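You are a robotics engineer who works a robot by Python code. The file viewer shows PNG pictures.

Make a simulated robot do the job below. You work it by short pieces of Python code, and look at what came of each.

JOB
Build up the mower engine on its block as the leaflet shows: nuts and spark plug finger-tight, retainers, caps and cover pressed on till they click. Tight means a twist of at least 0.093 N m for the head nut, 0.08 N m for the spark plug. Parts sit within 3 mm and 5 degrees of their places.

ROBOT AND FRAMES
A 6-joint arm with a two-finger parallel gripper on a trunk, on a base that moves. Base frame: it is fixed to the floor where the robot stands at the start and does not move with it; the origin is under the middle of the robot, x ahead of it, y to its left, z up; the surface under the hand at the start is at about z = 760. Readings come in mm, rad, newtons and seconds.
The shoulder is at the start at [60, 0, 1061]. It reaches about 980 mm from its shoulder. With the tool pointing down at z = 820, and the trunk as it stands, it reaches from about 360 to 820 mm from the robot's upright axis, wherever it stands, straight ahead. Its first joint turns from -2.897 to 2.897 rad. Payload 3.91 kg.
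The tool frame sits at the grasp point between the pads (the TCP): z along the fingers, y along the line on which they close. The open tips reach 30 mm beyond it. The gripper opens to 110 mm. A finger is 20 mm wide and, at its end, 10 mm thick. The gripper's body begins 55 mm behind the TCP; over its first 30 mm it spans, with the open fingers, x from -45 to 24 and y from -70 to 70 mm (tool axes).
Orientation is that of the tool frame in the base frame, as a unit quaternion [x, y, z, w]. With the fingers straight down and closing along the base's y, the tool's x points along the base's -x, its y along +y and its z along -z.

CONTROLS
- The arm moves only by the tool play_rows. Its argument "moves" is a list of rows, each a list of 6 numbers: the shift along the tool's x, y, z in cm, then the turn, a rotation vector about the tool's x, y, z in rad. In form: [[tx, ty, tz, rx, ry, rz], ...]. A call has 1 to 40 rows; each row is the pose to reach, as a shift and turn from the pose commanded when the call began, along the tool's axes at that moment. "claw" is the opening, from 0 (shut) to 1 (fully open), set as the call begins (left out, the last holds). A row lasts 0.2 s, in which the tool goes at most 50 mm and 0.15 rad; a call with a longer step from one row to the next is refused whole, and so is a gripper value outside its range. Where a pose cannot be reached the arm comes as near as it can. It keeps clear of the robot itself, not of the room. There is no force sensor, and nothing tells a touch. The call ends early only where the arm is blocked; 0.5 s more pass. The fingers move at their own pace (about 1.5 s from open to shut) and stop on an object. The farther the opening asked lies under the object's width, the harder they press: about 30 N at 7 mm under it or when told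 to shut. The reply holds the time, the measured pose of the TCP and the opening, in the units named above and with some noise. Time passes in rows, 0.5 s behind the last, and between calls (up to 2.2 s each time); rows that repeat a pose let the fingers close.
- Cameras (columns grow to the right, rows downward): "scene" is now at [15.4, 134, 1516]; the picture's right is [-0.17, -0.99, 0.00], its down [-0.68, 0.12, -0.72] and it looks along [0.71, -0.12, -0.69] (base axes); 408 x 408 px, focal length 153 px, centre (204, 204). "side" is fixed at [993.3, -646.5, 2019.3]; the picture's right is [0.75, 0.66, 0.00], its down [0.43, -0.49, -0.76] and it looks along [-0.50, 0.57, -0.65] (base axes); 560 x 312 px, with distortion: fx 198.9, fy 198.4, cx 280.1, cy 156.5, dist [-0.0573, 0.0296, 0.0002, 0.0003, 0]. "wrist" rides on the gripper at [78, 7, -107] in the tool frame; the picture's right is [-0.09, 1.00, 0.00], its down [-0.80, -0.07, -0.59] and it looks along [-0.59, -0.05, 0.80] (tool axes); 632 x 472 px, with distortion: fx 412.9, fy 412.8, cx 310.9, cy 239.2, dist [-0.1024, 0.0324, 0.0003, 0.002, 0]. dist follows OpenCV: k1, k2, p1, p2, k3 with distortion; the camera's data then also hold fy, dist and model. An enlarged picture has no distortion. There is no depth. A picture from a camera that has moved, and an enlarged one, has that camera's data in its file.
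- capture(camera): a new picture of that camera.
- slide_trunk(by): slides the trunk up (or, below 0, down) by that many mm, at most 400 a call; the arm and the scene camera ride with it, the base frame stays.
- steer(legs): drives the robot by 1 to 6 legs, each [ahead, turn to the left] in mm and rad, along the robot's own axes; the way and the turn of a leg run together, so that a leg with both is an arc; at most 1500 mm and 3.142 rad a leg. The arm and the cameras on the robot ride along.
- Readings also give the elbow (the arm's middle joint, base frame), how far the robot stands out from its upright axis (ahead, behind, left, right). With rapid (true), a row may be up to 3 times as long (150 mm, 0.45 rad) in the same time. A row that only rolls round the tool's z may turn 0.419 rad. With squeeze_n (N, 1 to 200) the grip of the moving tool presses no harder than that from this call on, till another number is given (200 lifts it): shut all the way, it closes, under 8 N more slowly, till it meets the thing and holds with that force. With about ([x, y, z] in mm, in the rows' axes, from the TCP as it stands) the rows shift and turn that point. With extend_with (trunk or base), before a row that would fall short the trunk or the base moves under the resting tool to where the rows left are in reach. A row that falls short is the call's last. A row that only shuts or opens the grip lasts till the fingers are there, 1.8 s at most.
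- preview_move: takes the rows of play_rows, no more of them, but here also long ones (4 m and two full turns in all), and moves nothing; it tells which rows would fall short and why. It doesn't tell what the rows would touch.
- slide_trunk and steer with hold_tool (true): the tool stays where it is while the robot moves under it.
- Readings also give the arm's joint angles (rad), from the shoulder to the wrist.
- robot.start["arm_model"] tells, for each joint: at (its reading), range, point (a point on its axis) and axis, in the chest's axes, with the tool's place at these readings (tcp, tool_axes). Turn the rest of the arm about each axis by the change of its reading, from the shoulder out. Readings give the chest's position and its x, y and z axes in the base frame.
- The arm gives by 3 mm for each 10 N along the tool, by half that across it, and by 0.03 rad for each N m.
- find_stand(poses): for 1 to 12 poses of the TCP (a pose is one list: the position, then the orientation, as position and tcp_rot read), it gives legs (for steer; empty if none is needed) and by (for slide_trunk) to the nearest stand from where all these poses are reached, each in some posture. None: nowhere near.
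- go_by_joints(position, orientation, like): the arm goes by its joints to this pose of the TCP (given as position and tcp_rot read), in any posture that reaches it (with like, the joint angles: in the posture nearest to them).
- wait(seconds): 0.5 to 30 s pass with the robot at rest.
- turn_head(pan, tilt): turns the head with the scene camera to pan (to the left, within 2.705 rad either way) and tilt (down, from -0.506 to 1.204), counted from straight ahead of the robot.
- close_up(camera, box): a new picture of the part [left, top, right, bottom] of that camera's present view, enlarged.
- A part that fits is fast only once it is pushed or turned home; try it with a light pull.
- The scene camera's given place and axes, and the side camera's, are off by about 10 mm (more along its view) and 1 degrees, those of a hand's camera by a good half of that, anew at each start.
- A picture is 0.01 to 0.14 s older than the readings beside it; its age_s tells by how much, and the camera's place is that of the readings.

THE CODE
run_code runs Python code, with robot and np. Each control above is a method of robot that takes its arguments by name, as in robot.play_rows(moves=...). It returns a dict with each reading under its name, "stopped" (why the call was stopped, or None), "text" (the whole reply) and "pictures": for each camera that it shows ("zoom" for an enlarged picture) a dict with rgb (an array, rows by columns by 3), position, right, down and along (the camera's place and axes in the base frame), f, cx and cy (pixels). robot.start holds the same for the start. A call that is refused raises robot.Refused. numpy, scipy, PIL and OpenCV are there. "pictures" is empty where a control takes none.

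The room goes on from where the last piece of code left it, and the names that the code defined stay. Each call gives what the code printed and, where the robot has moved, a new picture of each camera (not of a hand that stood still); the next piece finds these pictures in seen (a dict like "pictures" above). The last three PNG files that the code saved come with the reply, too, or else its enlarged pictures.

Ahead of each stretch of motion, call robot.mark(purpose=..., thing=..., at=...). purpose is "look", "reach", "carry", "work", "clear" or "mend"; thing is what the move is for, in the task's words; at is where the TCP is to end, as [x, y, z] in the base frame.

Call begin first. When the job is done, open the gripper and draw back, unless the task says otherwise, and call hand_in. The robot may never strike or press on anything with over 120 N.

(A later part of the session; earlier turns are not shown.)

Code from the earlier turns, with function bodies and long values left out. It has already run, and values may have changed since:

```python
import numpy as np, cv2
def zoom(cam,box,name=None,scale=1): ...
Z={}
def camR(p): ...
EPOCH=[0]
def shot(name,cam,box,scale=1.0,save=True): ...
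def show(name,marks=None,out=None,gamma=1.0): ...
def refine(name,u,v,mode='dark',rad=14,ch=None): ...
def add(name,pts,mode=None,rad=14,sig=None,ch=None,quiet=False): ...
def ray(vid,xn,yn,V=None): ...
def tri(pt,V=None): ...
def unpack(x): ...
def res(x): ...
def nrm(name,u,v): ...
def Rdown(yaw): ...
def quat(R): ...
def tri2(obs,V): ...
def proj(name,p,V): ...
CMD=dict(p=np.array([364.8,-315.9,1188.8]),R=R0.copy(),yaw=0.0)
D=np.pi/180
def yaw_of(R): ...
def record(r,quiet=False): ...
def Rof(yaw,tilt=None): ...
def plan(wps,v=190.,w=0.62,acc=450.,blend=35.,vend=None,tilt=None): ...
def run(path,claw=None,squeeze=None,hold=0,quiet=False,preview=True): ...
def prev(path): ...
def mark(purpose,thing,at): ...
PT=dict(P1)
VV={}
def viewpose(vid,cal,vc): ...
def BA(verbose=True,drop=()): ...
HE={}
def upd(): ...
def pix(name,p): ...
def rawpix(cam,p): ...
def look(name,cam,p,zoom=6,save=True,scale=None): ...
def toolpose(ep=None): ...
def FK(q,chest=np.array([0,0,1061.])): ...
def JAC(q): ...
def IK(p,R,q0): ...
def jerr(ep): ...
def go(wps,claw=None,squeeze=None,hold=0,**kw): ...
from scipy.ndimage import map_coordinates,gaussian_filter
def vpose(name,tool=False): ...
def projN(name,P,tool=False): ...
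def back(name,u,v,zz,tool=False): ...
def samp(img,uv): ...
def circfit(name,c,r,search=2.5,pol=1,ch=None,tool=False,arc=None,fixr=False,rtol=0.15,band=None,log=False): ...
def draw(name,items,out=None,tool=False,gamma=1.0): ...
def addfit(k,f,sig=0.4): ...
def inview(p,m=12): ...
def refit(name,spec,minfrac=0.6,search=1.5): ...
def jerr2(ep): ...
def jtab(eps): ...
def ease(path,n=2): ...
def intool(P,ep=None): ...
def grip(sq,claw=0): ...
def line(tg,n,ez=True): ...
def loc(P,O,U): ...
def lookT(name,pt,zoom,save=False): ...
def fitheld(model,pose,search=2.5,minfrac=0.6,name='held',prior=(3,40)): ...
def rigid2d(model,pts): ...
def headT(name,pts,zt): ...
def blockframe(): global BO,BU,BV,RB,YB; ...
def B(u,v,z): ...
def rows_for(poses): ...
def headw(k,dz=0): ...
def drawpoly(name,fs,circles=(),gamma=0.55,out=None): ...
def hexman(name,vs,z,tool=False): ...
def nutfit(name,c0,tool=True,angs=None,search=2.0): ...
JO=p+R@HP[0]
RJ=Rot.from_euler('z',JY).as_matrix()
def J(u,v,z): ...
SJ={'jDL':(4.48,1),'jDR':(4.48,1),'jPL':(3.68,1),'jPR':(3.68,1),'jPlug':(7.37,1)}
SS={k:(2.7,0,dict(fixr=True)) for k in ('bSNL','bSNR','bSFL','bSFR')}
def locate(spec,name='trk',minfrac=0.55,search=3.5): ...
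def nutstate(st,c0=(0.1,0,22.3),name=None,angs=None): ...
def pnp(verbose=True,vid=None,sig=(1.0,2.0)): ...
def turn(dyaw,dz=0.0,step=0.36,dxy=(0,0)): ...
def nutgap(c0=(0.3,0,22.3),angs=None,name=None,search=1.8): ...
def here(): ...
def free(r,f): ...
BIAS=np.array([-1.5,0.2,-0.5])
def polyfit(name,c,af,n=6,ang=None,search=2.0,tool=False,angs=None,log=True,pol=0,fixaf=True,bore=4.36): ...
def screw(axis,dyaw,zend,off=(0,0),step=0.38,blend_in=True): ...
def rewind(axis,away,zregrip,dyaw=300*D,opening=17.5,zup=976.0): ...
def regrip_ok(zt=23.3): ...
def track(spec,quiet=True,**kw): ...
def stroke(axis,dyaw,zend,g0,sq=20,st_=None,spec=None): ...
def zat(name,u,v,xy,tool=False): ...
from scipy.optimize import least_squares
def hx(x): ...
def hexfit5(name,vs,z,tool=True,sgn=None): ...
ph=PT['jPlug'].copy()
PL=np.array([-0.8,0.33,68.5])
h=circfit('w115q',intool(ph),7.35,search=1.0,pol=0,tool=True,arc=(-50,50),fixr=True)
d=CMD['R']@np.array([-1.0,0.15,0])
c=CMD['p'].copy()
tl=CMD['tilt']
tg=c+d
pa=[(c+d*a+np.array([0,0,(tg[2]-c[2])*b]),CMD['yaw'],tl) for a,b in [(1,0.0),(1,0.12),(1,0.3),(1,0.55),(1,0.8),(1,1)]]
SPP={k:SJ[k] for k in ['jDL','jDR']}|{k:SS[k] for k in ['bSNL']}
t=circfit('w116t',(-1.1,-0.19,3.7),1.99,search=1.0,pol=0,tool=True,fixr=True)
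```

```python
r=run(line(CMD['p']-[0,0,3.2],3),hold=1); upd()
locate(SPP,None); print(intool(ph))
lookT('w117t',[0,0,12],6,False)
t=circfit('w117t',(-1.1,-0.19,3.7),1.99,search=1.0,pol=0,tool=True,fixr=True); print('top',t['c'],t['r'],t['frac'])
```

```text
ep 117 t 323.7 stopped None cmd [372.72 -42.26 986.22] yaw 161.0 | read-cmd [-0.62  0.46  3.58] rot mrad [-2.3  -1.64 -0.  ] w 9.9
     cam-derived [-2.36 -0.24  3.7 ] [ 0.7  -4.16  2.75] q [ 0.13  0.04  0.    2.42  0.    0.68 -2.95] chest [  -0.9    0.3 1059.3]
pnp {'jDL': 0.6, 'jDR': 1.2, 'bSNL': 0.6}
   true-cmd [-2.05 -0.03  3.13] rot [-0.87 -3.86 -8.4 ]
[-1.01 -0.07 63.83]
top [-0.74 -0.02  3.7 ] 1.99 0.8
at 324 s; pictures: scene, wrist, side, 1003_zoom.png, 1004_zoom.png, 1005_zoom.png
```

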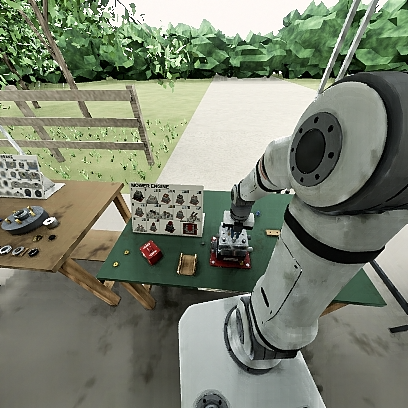

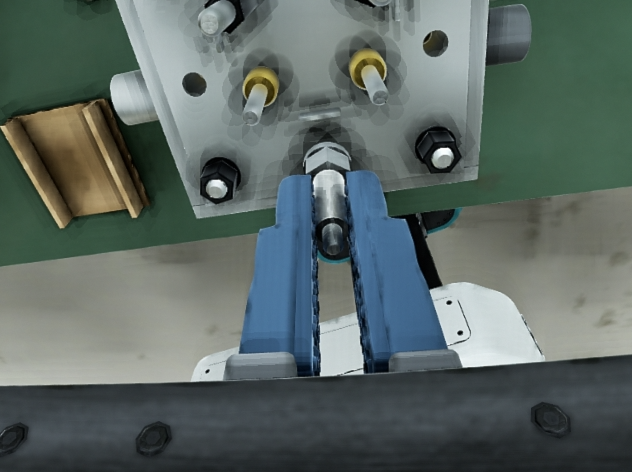

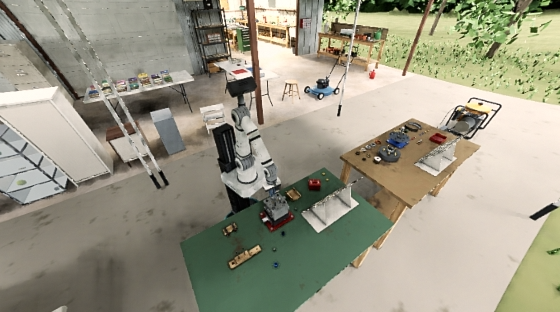

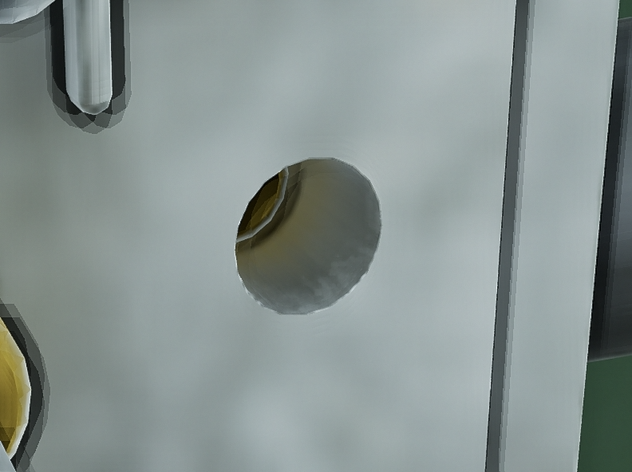

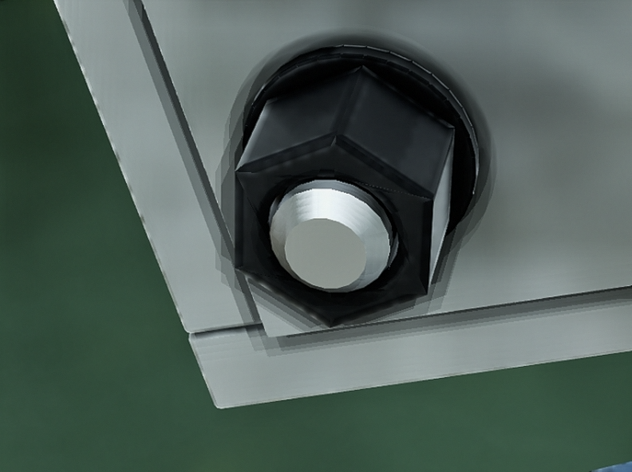

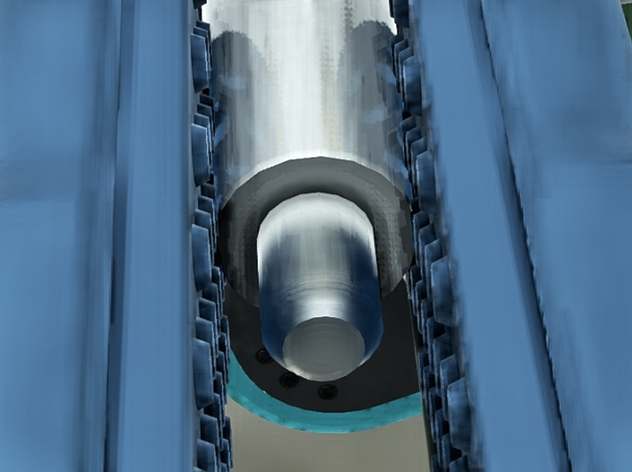

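```python
AX=np.array([371.7,-42.1,940.])
mark('work','spark plug',[AX[0],AX[1],987.7])
pa=screw(AX,-338*D,987.7,off=(-0.85,0.05))
pa=[(np.array([p_[0],p_[1],min(988.6,987.2+0.7*i)-0.9*(i+1)/len(pa)]),y_,t_) for i,(p_,y_,t_) in enumerate(pa)]
t_=prev(pa); print(len(pa),t_); assert 'every row' in t_
r=run(pa,hold=1); upd()
def plugm(name=None,z0=3.7):
    name=name or f'w{EPOCH[0]}p'
    track(SPP|{k:SJ[k] for k in ['jPL','jPR']},minfrac=0.55,search=3.5,name=None); pnp(); s=intool(ph)
    lookT('tmpt',[0,0,z0+8],6,False)
    t=circfit('tmpt',(s[0],s[1],z0),1.99,search=2.5,pol=0,tool=True,fixr=True)
    d=t['c']-HE['t']; k=(s[0]-HE['t'][0])/d[0]; zt=(HE['t']+k*d)[2]
    print('hole in tool',s,'top',t['c'],'frac %.2f'%t['frac'],'-> plug top over head %.2f'%(s[2]-zt))
    lookT(name,[0,0,z0+24],3.2,False); draw(name,[t]); return s,s[2]-zt
plugm()
```

```text
17 every row is in reach
ep 118 t 327.6 stopped None cmd [372.55 -42.01 987.7 ] yaw -177.0 | read-cmd [-0.55  1.31  2.  ] rot mrad [ 2.05 -1.95 -6.37] w 9.9
     cam-derived [-1.82 -0.68  1.77] [ 2.57 -0.55 -6.81] q [0.13 0.04 0.   2.42 0.   0.68 2.96] chest [  -0.4    0.1 1059.2]
pnp {'jDL': 0.3, 'jDR': 0.8, 'bSNL': 0.6}
   true-cmd [-1.71 -0.06  0.55] rot [  1.97  -0.6  -10.8 ]
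hole in tool [-0.89 -0.03 62.72] top [-0.8  -0.08  3.7 ] frac 0.82 -> plug top over head 58.91
at 328 s; pictures: scene, wrist, side, w118p.png
```

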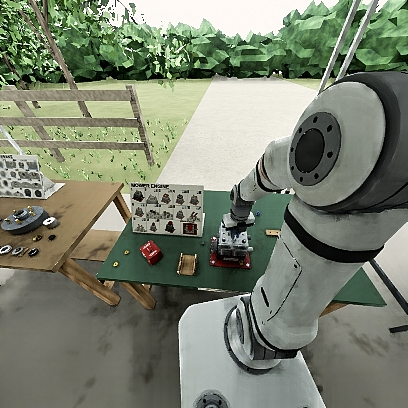

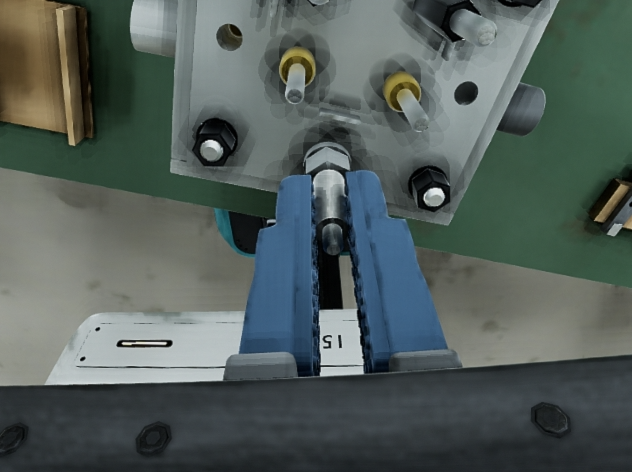

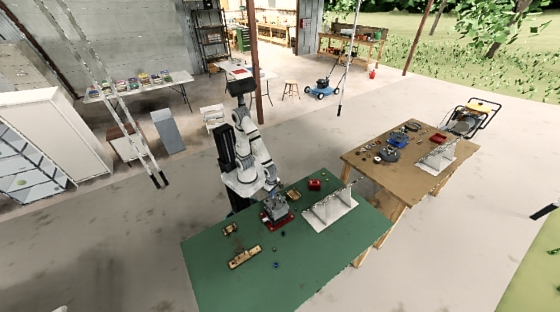

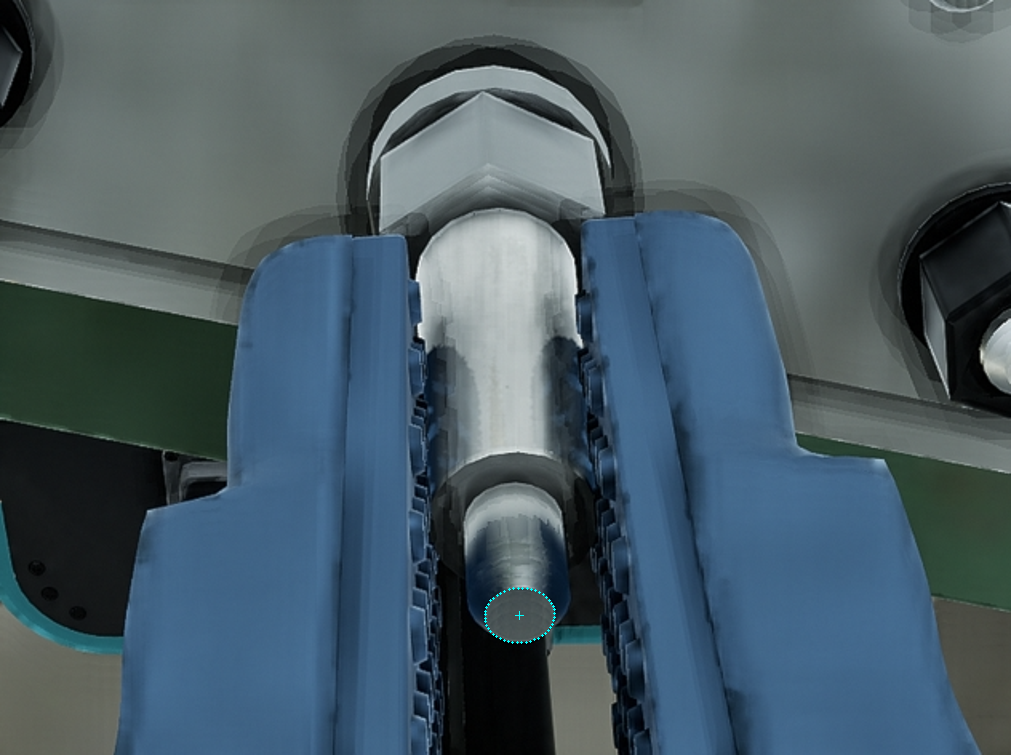

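```python
def hexang(name,s,zb):
    # angle of the plug's hex from its lower front edges
    lookT(name,[3,0,zb],6,False); z=Z[name]; a=z['rgb'].astype(float); ims=[gaussian_filter(a[...,i],1.0) for i in range(3)]
    best=[]
    for th in np.arange(0,60,1.0):
        sc=0
        for k in range(6):
            t=(th+60*k)*D; N=np.array([np.cos(t),np.sin(t),0]); T=np.array([-N[1],N[0],0])
            if N[0]<0.3: continue
            sb=0
            P=np.array([s[0],s[1],zb])+N*8.0+T*np.linspace(-3.8,3.8,12)[:,None]
            u1=projN(name,P+0.15*N,True); u0=projN(name,P-0.15*N,True); sc+=np.sqrt(sum((samp(im,u1)-samp(im,u0))**2 for im in ims)/3).mean()
        best.append(sc)
    return np.argmax(best)
tot=338; H=[58.91]; zr=988.6
mark('work','spark plug',[AX[0],AX[1],985])
for i in range(3):
    r=run([here()]+turn(338*D,zr-CMD['p'][2],step=0.40,dxy=AX[:2]-CMD['p'][:2]),claw=18,quiet=True); upd()
    track(SPP,minfrac=0.55,search=3.5,name=None); pnp(False); s=intool(ph); print('regrip',s)
    assert abs(s[0])<2.5 and abs(s[1])<2.2
    r=run([here()]+screw(AX,-338*D,zr-1.2,off=(s[0]*0.8,0)),claw=0,squeeze=25,hold=1); upd(); tot+=338
    s,h=plugm(z0=s[2]-H[-1]); H.append(h); zr-=1.17
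    print(tot,H)
    if abs(H[-2]-H[-1]-1.17)>0.5: break
```

```text
regrip [-0.15  0.11 61.64]
ep 120 t 336.8 stopped None cmd [371.82 -42.09 987.4 ] yaw -177.0 | read-cmd [-0.02  0.29 -1.5 ] rot mrad [ 0.    0.   -2.37] w 10.0
     cam-derived [-0.17 -0.87 -0.97] [ 0.5  -0.93 -2.24] q [ 0.13  0.04  0.    2.43 -0.    0.67  2.96] chest [   1.6    0.2 1059.9]
pnp {'jDL': 0.6, 'jDR': 1.1, 'bSNL': 0.6}
   true-cmd [-1.58  0.04 -1.5 ] rot [ -0.52   0.04 -13.36]
hole in tool [-0.25 -0.15 60.37] top [-0.31 -0.04  2.73] frac 0.82 -> plug top over head 57.73
676 [58.91, np.float64(57.72728542743871)]
regrip [-0.47 -0.6  61.67]
ep 122 t 346.4 stopped None cmd [372.08 -42.08 986.23] yaw -177.0 | read-cmd [-0.38  0.98 -0.23] rot mrad [ 4.05 -1.89 -2.37] w 9.5
     cam-derived [-1.6  -0.   -0.65] [ 3.95  0.82 -6.23] q [0.14 0.05 0.   2.43 0.01 0.67 2.95] chest [   1.6    0.5 1060. ]
pnp {'jDL': 0.2, 'jDR': 0.1, 'bSNL': 0.2}
   true-cmd [-1.88 -0.11 -0.99] rot [ 4.    0.87 -5.83]
hole in tool [-0.16 -0.   59.71] top [-0.83 -0.1   3.94] frac 0.79 -> plug top over head 56.62
1014 [58.91, np.float64(57.72728542743871), np.float64(56.61852656992592)]
regrip [-0.13 -1.67 59.8 ]
ep 124 t 355.1 stopped None cmd [371.8  -42.09 985.06] yaw -177.0 | read-cmd [-0.9   0.99 -0.06] rot mrad [ 5.89  4.15 -4.37] w 9.7
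     cam-derived [-1.75 -0.08 -1.05] [ 4.26  3.8  -4.56] q [0.14 0.05 0.   2.43 0.01 0.67 2.95] chest [   1.2    0.2 1060. ]
pnp {'jDL': 0.3, 'jDR': 0.8, 'bSNL': 0.4}
   true-cmd [-1.8  -0.07 -1.03] rot [ 3.28  4.01 -7.96]
hole in tool [ 0.22 -0.01 58.51] top [ 0.04 -0.15  3.18] frac 0.82 -> plug top over head 55.56
1352 [58.91, np.float64(57.72728542743871), np.float64(56.61852656992592), np.float64(55.559395291811995)]
at 355 s; pictures: scene, wrist, side, w120p.png, w122p.png, w124p.png
```

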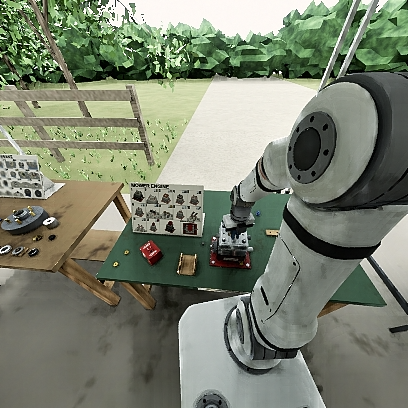

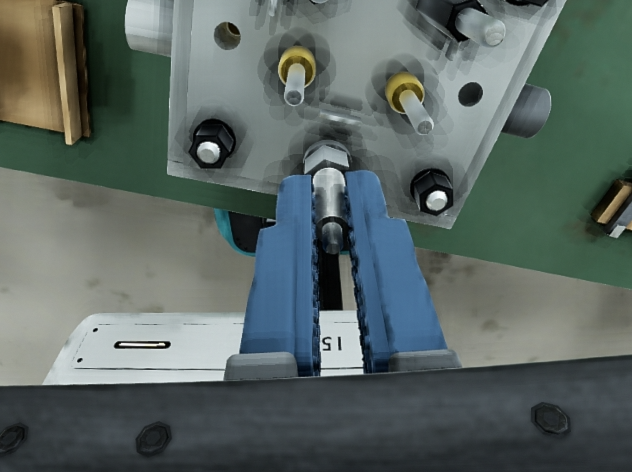

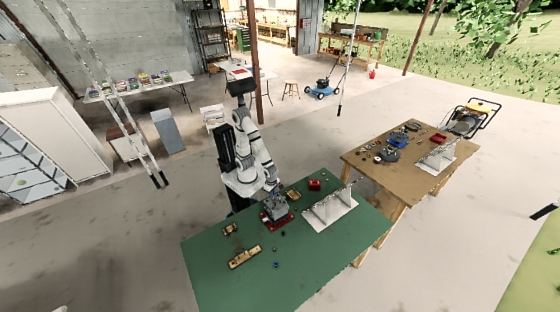

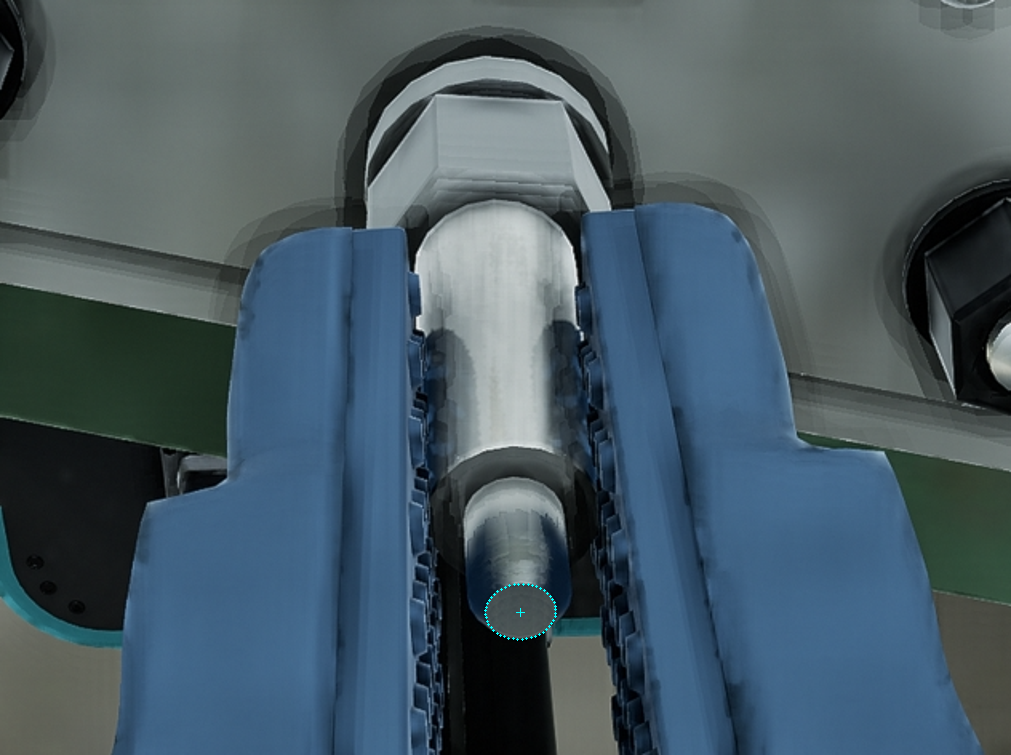

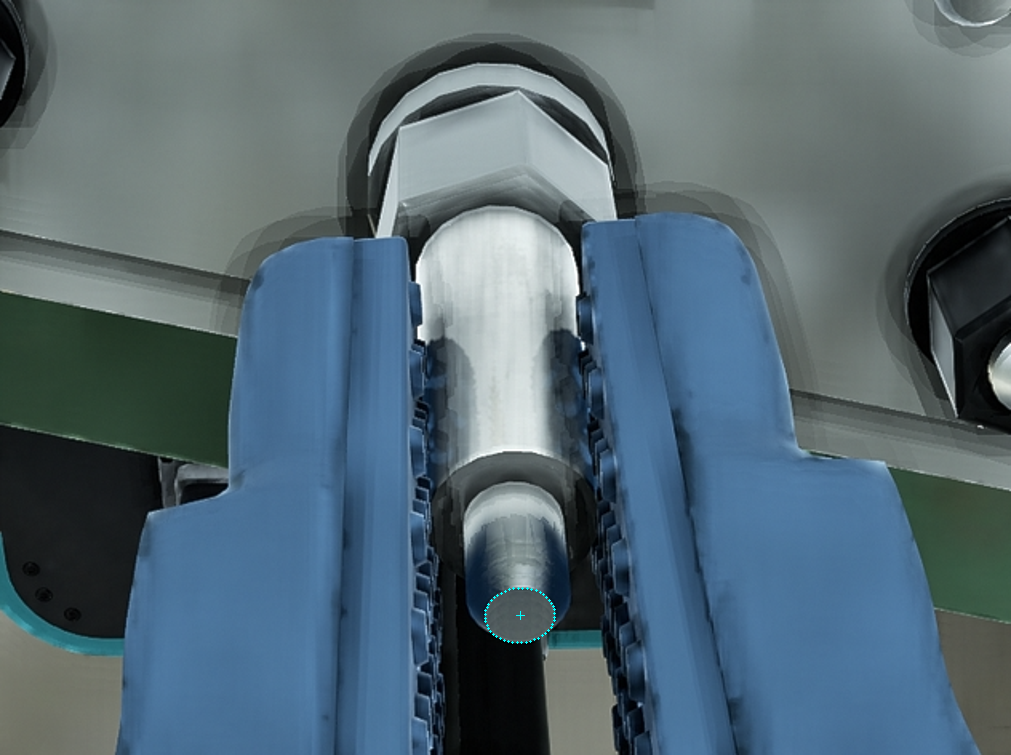

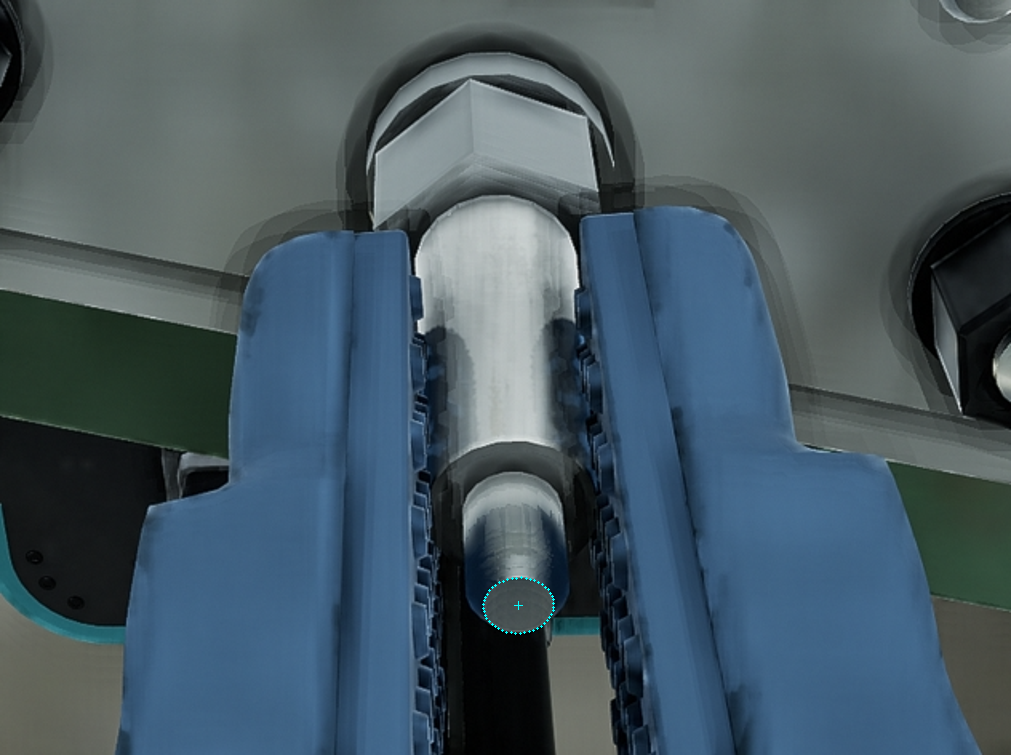

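```python
pts=[(297,560),(308,500),(338,442),(388,391),(457,360),(532,352),(602,364),(672,397),(722,452),(747,520)]
for z in (56,57,58,59):
    P=np.array([back('w114q',u,v,z,True) for u,v in pts[1:]])
    s_=least_squares(lambda x:np.hypot(P[:,0]-x[0],P[:,1]-x[1])-x[2],[0,0,9]); print(z,s_.x,np.abs(s_.fun).max())
print(hexfit5('w124p',[(377,153),(471,79),(587,116)],53.6))
print('rack', tri2([('w111p',157,133),('w82p',103,207)],VV), tri2([('w111p',490,457),('w82p',78,603)],VV), tri2([('w111p',496,522),('w82p',12,714)],VV),tri2([('w111p',157,133),('w113p',115,52)],VV))
lookT('w124q',[3,0,55],6,True)
```

```text
56 [0.27 0.18 9.34] 0.10963138237706715
57 [-0.23  0.19  9.41] 0.11038401061247605
58 [-0.73  0.19  9.47] 0.11113665761721414
59 [-1.23  0.2   9.53] 0.11188929956597171
(array([ 0.52,  0.1 , 53.6 ]), np.float64(15.824661405227392), np.float64(23.924375499340513))
rack (array([ 455.55, -504.34,  778.62]), [0.51, 0.51]) (array([ 443.63, -479.72,  824.54]), [0.44, 0.44]) (array([ 444.  , -479.22,  833.4 ]), [0.71, 0.71]) (array([ 457.47, -503.44,  771.34]), [0.25, 0.25])
at 355 s; pictures: w124q.png
```

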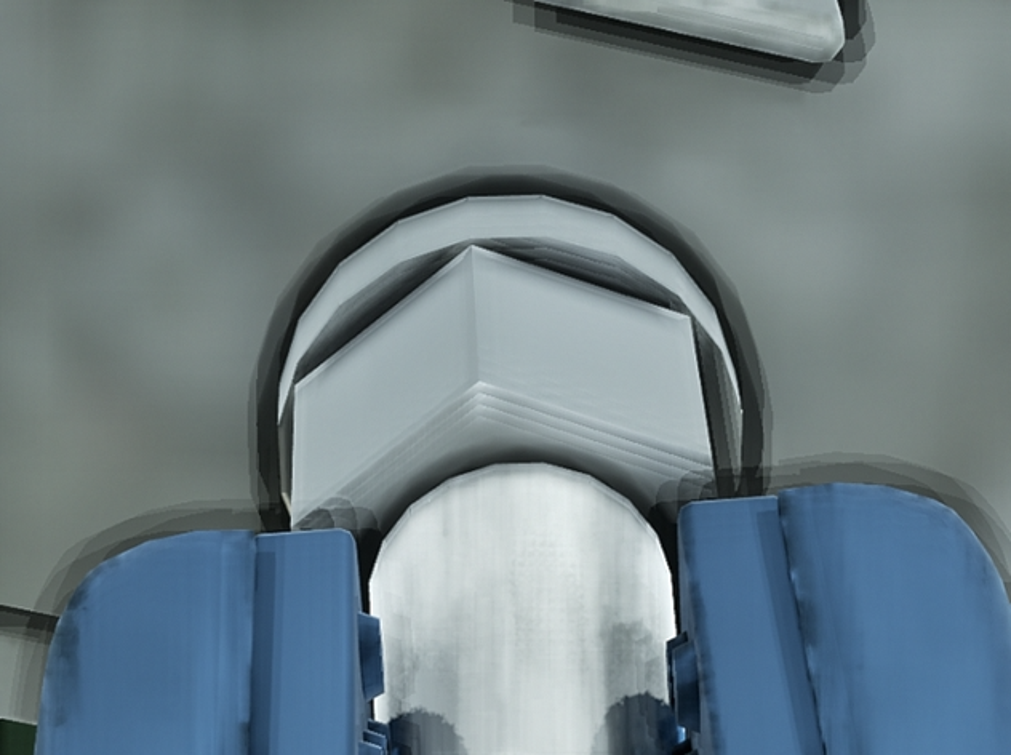

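```python
pa=[here()]+turn(306.1*D,964.8-CMD['p'][2],step=0.40,dxy=AX[:2]+[-0.3,0]-CMD['p'][:2])
print(prev(pa))
try:
    r=run(pa,claw=24,hold=1)
except robot.Refused as e:
    print('refused',e)
    pa=[here()]+turn(306.1*D,0,step=0.40,dxy=AX[:2]+[-0.3,0]-CMD['p'][:2]); p_,y_,t_=pa[-1]
    pa+=[(p_+np.array([0,0,(964.8-p_[2])*a]),y_,t_) for a in (0.25,0.7,0.95,1)]
    r=run(pa,claw=24,hold=1)
upd(); track(SPP|{'jPlug':SJ['jPlug']} if 0 else SPP,minfrac=0.55,search=3.5,name=None); pnp(); s=intool(ph); print(s)
lookT('w125p',[0,0,15],3.2,True)
```

```text
every row is in reach
ep 125 t 359.1 stopped None cmd [371.4 -42.1 964.8] yaw 129.1 | read-cmd [ 1.5 -0.6 -0.1] rot mrad [3.52 2.75 4.  ] w 24.6
     cam-derived [-1.87  0.88  1.2 ] [2.79 2.63 2.38] q [ 0.13  0.1   0.    2.45  0.    0.59 -2.4 ] chest [   1.4    0.2 1060. ]
pnp {'jDL': 0.2}
   true-cmd [-0.53 -1.3  -0.08] rot [1.49 2.02 1.94]
[-1.59 -0.25 39.2 ]
at 359 s; pictures: scene, wrist, side, w125p.png
```

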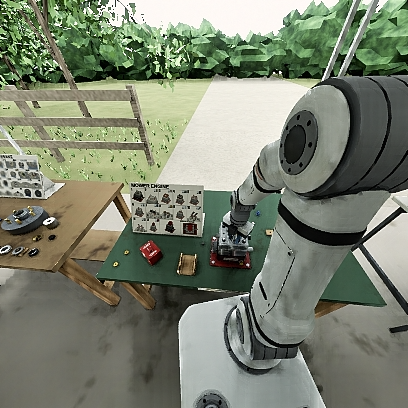

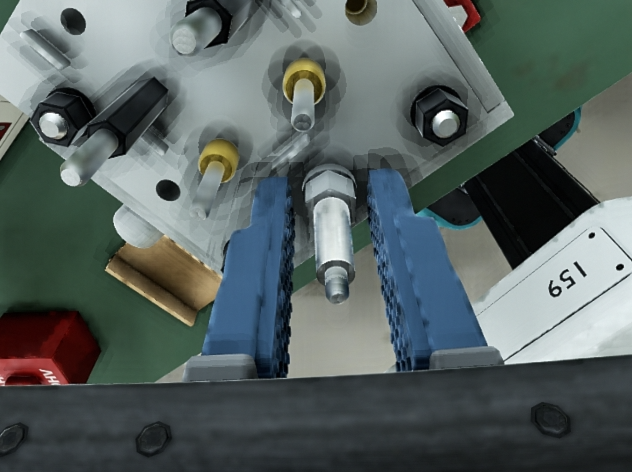

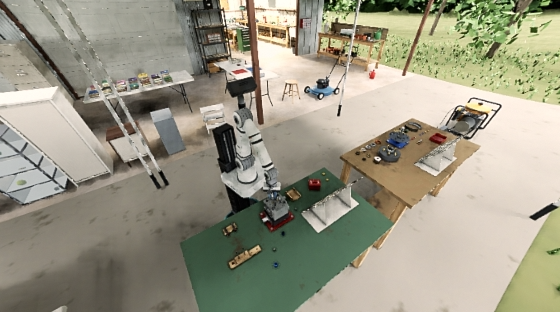

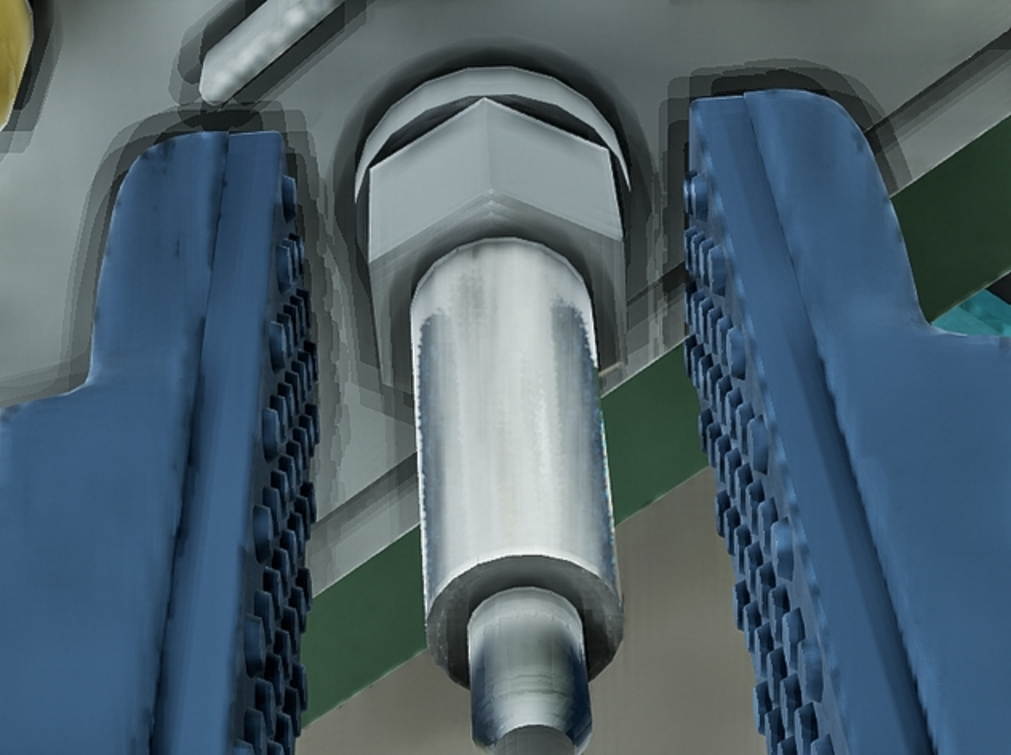

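```python
c_,af,an=hexfit5('w125p',[(372,167),(485,97),(609,150)],s[2]-4.9); print(c_,af,an)
off=c_[:2].copy()
pa=screw(AX,-215*D,964.2,off=(off[0]*0.8,0),step=0.34)
r=run([here()]+ease(pa,1),claw=0,squeeze=20,hold=1); upd()
lookT('w126p',[3,0,25],5,True)
```

```text
[-0.03  0.1  34.3 ] 15.908643707951509 30.047980154197077
ep 126 t 362.9 stopped None cmd [371.7  -42.08 964.2 ] yaw -85.9 | read-cmd [ 1.2  -0.32  0.2 ] rot mrad [1.26 4.29 4.78] w 17.3
     cam-derived [-1.13 -0.75  0.38] [-2.17  4.68  3.53] q [ 0.13  0.1   0.    2.45 -0.    0.6   1.36] chest [   1.3    0.2 1060. ]
at 363 s; pictures: scene, wrist, side, w126p.png
```

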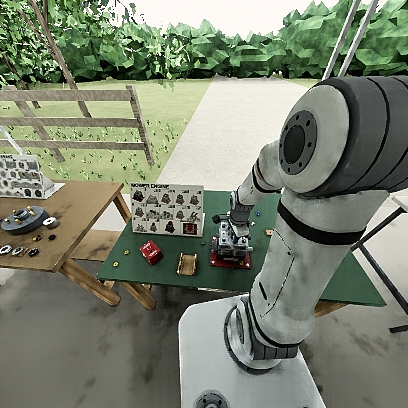

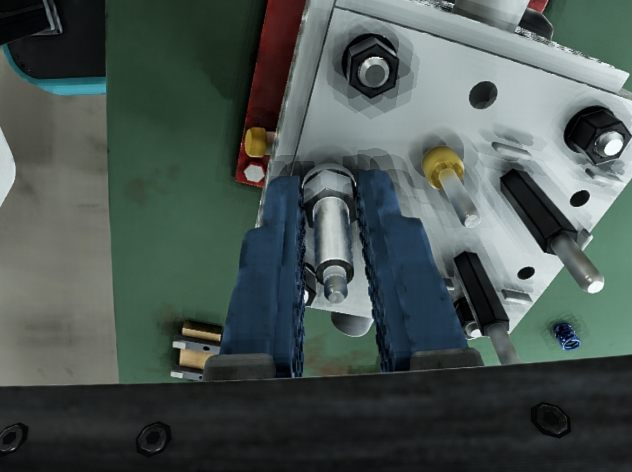

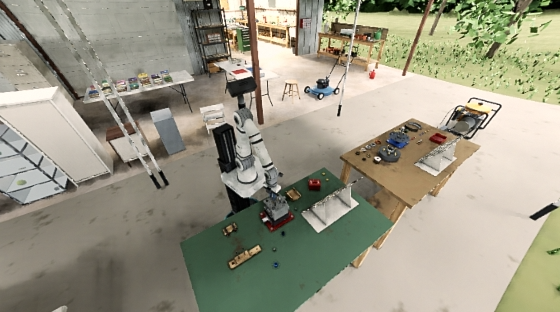

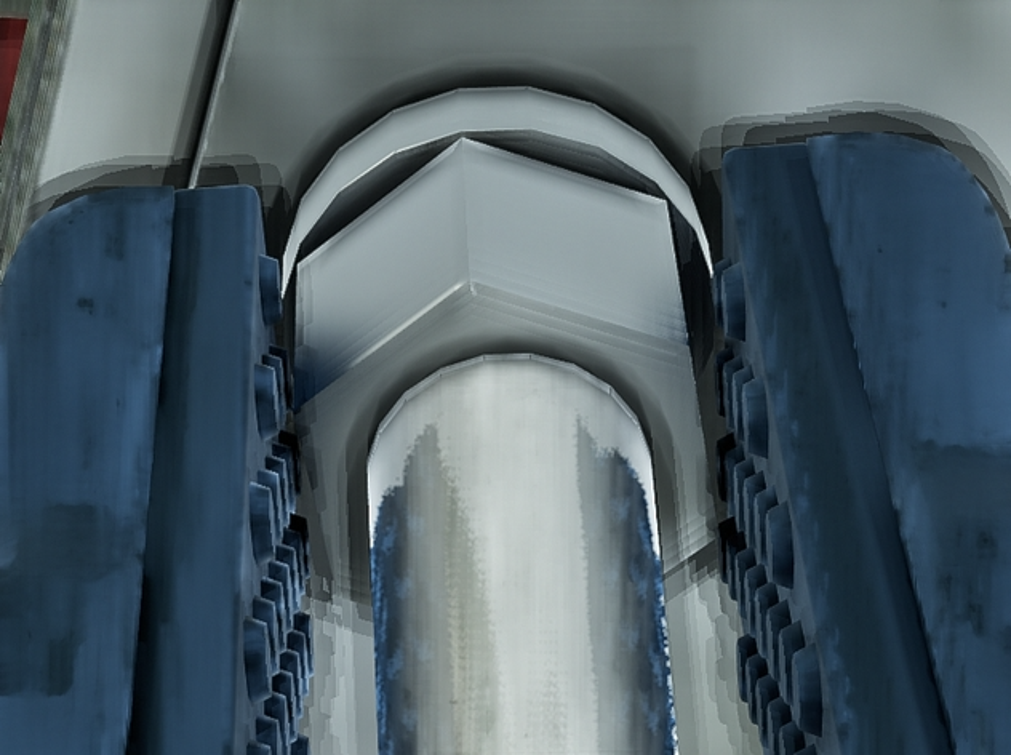

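```python
track({k:SJ[k] for k in ['jDL','jPL','jPR']}|{'bSNL':SS['bSNL'],'bSFL':SS['bSFL']},minfrac=0.55,search=3.5,name='w126j'); pnp(); s=intool(ph); print(s)
for z in (33.5,34,34.5): print(hexfit5('w126p',[(298,264),(463,138),(666,201)],z))
lookT('tmpt',[0,0,-12],6,False)
t=circfit('tmpt',(s[0],s[1],s[2]-55.2),1.99,search=2.5,pol=0,tool=True,fixr=True)
d=t['c']-HE['t']; k=(s[0]-HE['t'][0])/d[0]; zt=(HE['t']+k*d)[2]; print(t['c'],t['frac'],'plug top over head',s[2]-zt)
pts=[(300,205),(337,152),(392,111),(459,88),(531,86),(601,106),(659,147),(697,200)]
for z in (37.5,38.5,39.5):
    P=np.array([back('w126p',u,v,z,True) for u,v in pts])
    s_=least_squares(lambda x:np.hypot(P[:,0]-x[0],P[:,1]-x[1])-x[2],[0,0,9]); print(z,s_.x)
lookT('w126p2',[3,0,25],5,True); draw('tmpt',[t]); print(robot.capture(camera='wrist')['text'][:600])
```

```text
pnp {'jDL': 0.4, 'jPL': 1.8, 'jPR': 2.0, 'bSNL': 1.2, 'bSFL': 7.9}
   true-cmd [-1.43 -0.    0.11] rot [-1.35  7.21 -2.89]
[ 0.18  0.01 38.79]
(array([ 0.61, -0.06, 33.5 ]), np.float64(15.833835223274168), np.float64(23.828696573414405))
(array([ 0.31, -0.06, 34.  ]), np.float64(15.898115299882246), np.float64(23.82869657420811))
(array([ 0.02, -0.06, 34.5 ]), np.float64(15.962395376656419), np.float64(23.82869657424193))
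[ -0.2   -0.27 -16.41] 0.675 plug top over head 55.57556880749501
37.5 [0.6  0.01 9.43]
38.5 [0.03 0.02 9.5 ]
39.5 [-0.54  0.02  9.58]
taken
at 363 s; pictures: w126j.png, w126p2.png, tmpt.png
```

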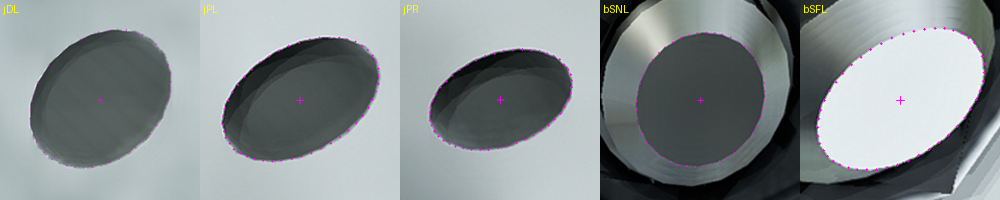

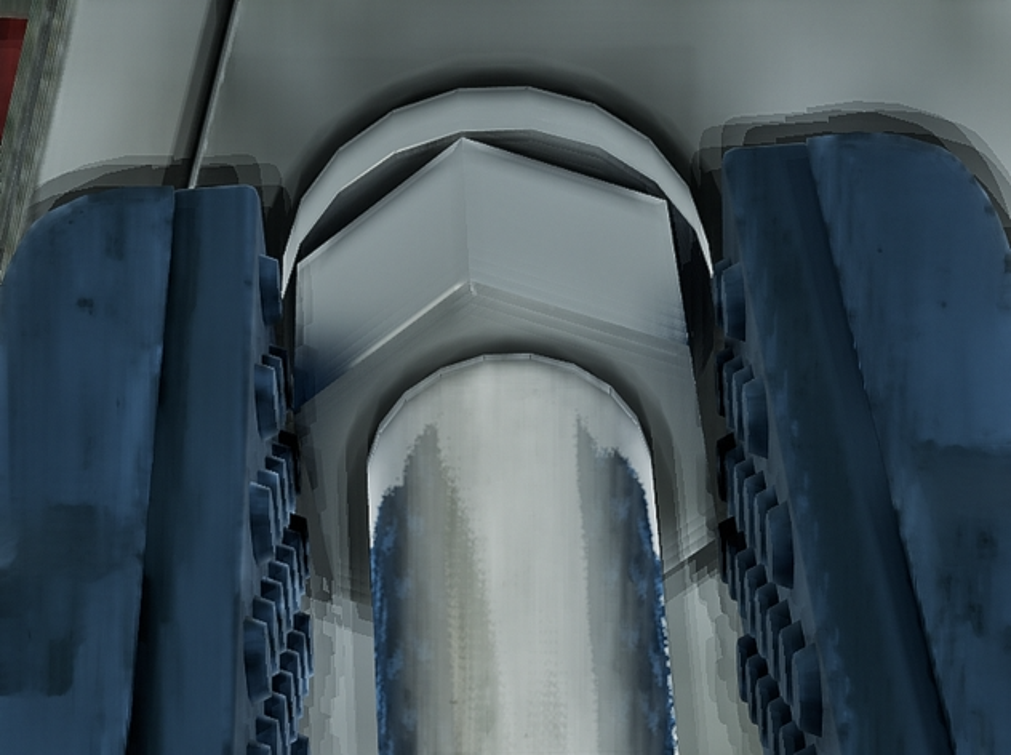

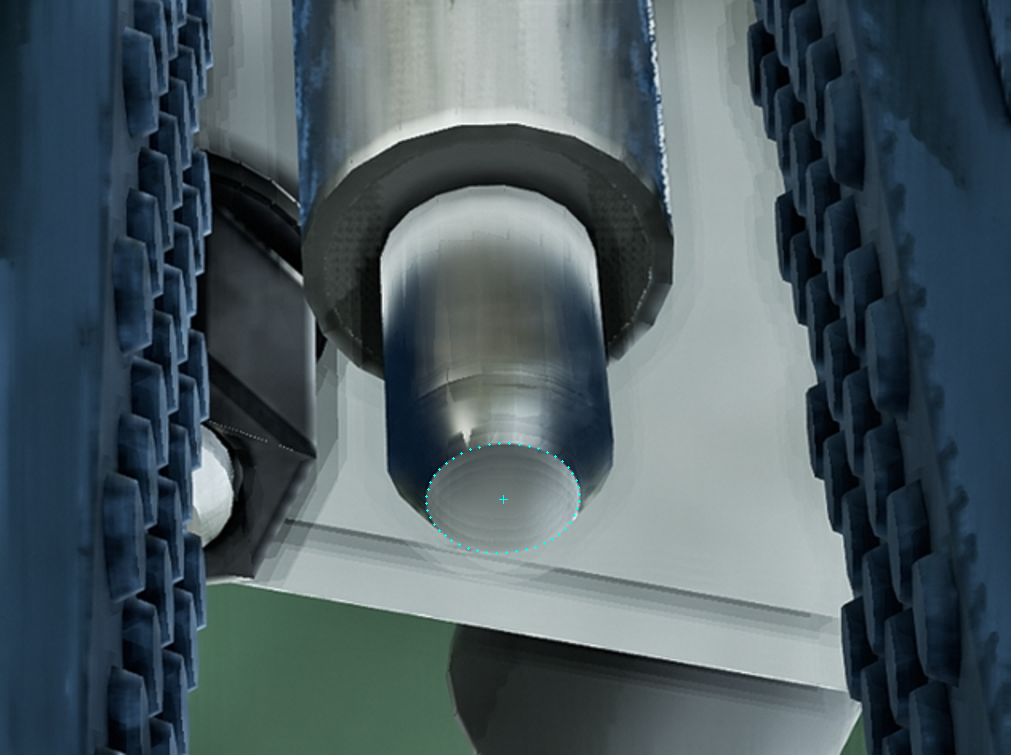

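```python
r=run([here()]+screw(AX,-12*D,964.2,off=(0.1,0),step=0.2),claw=0,squeeze=22,hold=1); upd()
lookT('w127p',[3,0,25],5,True)
```

```text
ep 127 t 364.1 stopped None cmd [371.69 -42.2  964.2 ] yaw -97.9 | read-cmd [ 1.01 -0.9   0.2 ] rot mrad [1.51 1.31 0.61] w 17.5
     cam-derived [-1.19 -1.39  0.18] [-0.87  1.   -0.61] q [ 0.13  0.1   0.    2.45 -0.    0.59  1.57] chest [   1.4    0.1 1060. ]
at 364 s; pictures: scene, wrist, side, w127p.png
```

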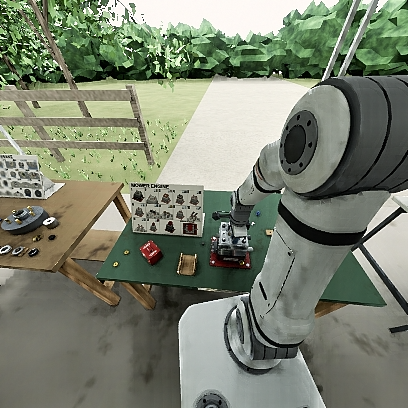

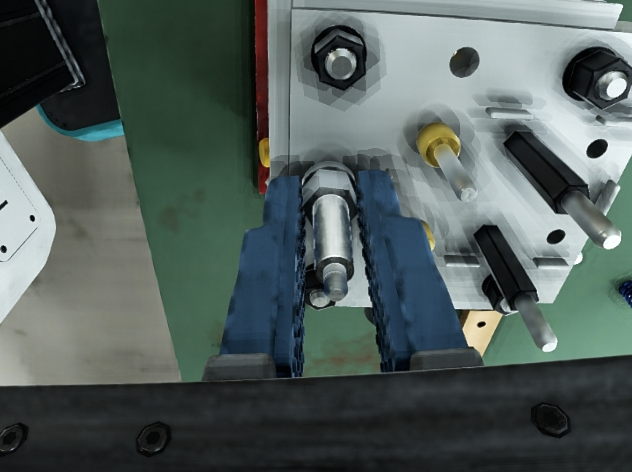

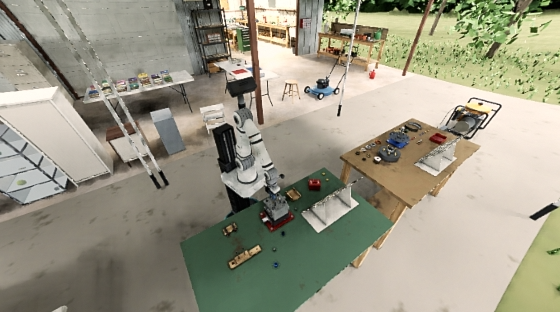

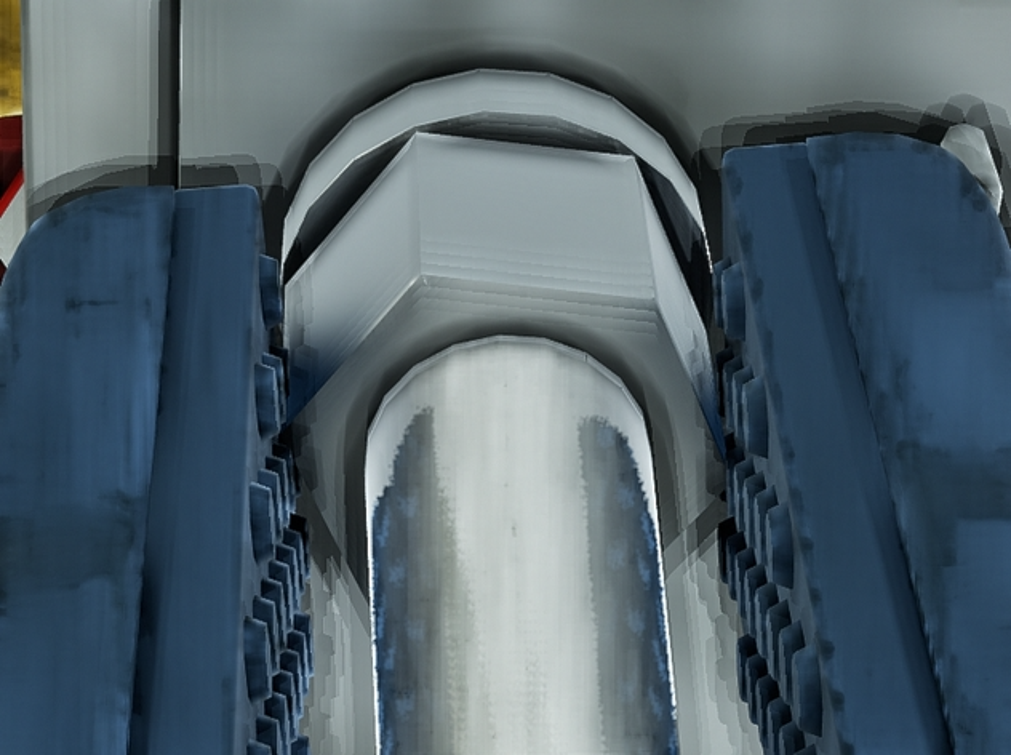

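```python
for nm,(u,v) in [('w81t',(550,387)),('w110t',(538,450))]:
    c0=back(nm,u,v,784)
    fo=circfit(nm,c0,8.8,search=0.6,pol=0,rtol=0.1); print(nm,fo['c'],fo['r'],fo['frac'])
print(np.linalg.norm(back('w81t',412,420,784)-back('w81t',691,355,784)),np.linalg.norm(back('w81t',438,412,784)-back('w81t',668,360,784)),np.linalg.norm(back('w81t',452,400,782)-back('w81t',651,360,782)))
print(tri2([('w81t',550,387),('w110t',538,450)],VV))
locate({k:SJ[k] for k in ['jDL','jPL','jPR']}|{'bSNL':SS['bSNL']},None)
look('w127v','wrist',J(-4,19,15),5,save=False)
draw('w127v',[(J(-4,19,0),5.5),(J(-4,19,8),5.5),(J(-4,19,36.5),2.05),(J(-4,19,8),2.75)])
look('w127r','wrist',J(25,19,35),3.5,save=False)
draw('w127r',[(J(25,19,35),3.25),(J(25,19,54.6),2.05),(J(25,19,52.6),3.25),(J(25,19,35),5.77)])
```

```text
w81t [ 539.55 -131.38  784.  ] 9.307193964051955 0.7
w110t [ 538.88 -131.47  784.  ] 9.211432855409873 0.7833333333333333
18.87185446479816 15.558134917115517 13.571428647668021
(array([ 538.82, -130.6 ,  784.84]), [0.39, 0.39])
pnp {'jDL': 0.4, 'jPL': 0.2, 'jPR': 0.3, 'bSNL': 0.4}
   true-cmd [-1.63 -0.85 -0.45] rot [-0.18  1.49 -0.73]
at 364 s; pictures: w127v.png, w127r.png
```

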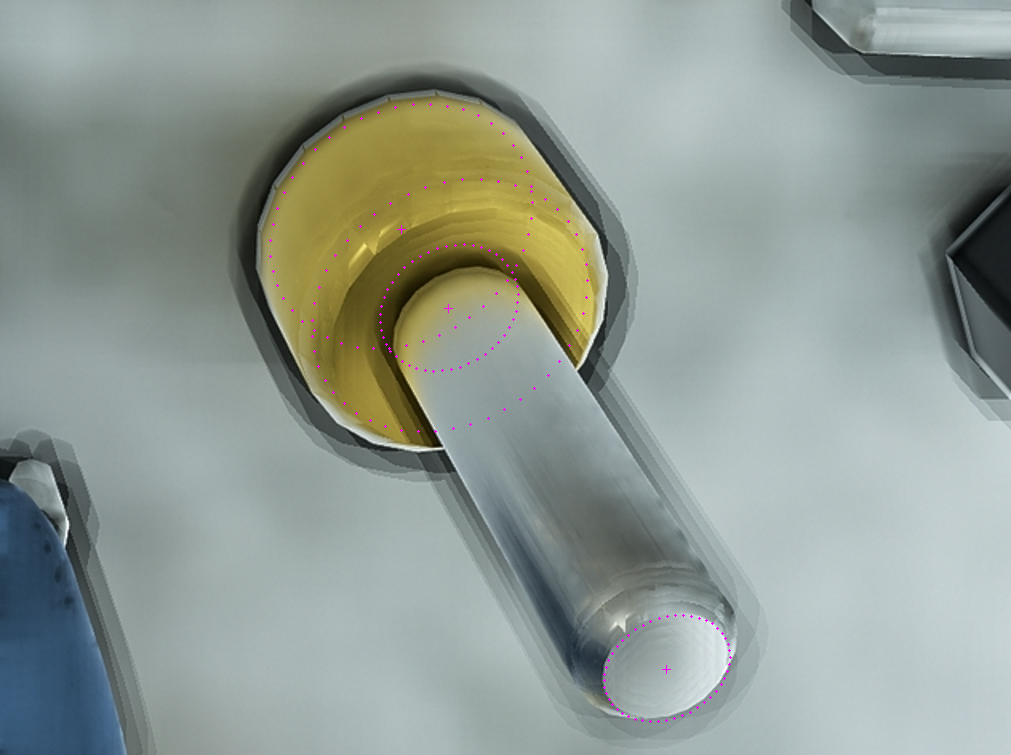

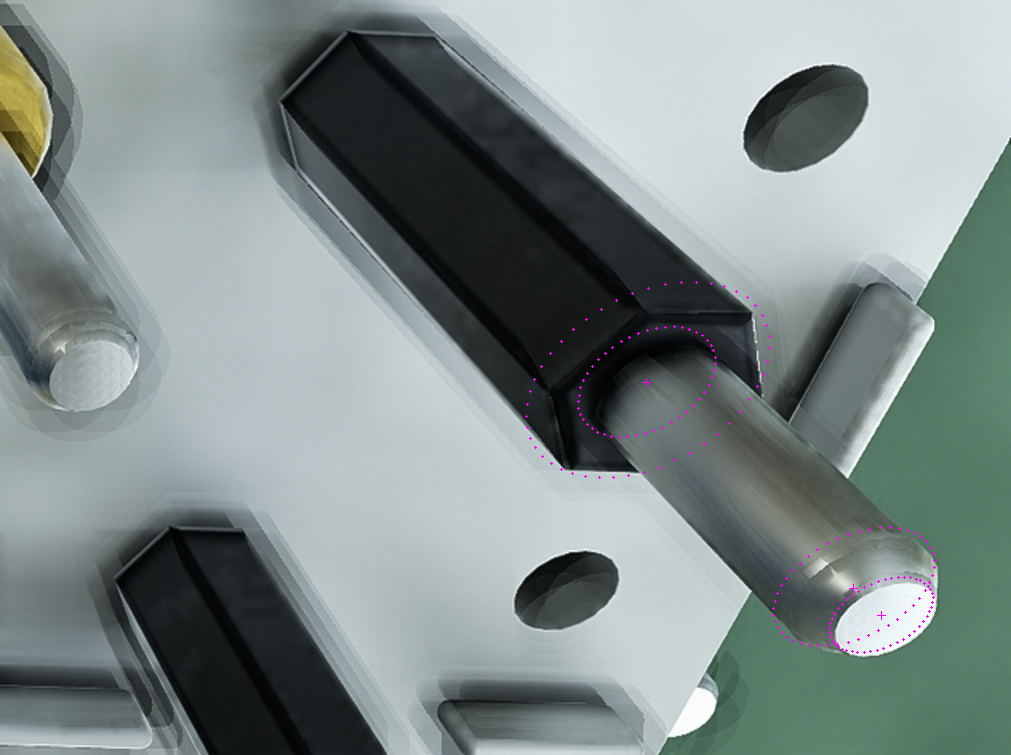

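```python
PT['spr2']=np.array([539.0,-131.0,784.5]); print(RJ.T@(PT['spr2']-JO))
c=CMD['p'].copy(); tg=PT['spr2']+[0,0,57]-BIAS; y=-104.9*D
pa=[here()]+ease(plan([([c[0],c[1],1042],None),([tg[0],tg[1],1042],y),(tg,y)],blend=[22,45],w=0.70,v=210),3)
t_=prev(pa); print(len(pa),t_); assert 'every row' in t_
for p_,y_,t_ in pa: print((RJ.T@(p_-JO)).round(0),round(y_/D))
mark('reach','valve spring',tg)
r=run(pa,claw=27,hold=1); upd()
look('w128s','wrist',PT['spr2']-[0,0,8],5)
```

```text
[ 148.32  -42.16 -141.02]
17 every row is in reach
[-36.   0.  39.] -98
[-36.   0.  47.] -98
[-36.   0.  73.] -98
[-28.  -2. 110.] -98
[ 11. -10. 116.] -100
[ 51. -20. 116.] -101
[ 91. -29. 116.] -103
[129. -37. 108.] -104
[146. -41.  72.] -105
[150. -42.  31.] -105
[150. -42. -10.] -105
[150. -42. -49.] -105
[150. -42. -72.] -105
[150. -42. -81.] -105
[150. -42. -83.] -105
[150. -42. -84.] -105
[150. -42. -84.] -105
ep 128 t 368.0 stopped None cmd [ 540.5 -131.2  842. ] yaw -104.9 | read-cmd [0.2 0.2 0. ] rot mrad [-2.44  3.17 -0.94] w 27.2
     cam-derived [-1.99 -0.33 -0.43] [ 0.08  2.79 -2.26] q [ 0.27  0.68  0.    1.94 -0.    0.53  1.57] chest [   1.5    0.2 1060. ]
at 368 s; pictures: scene, wrist, side, w128s.png
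```

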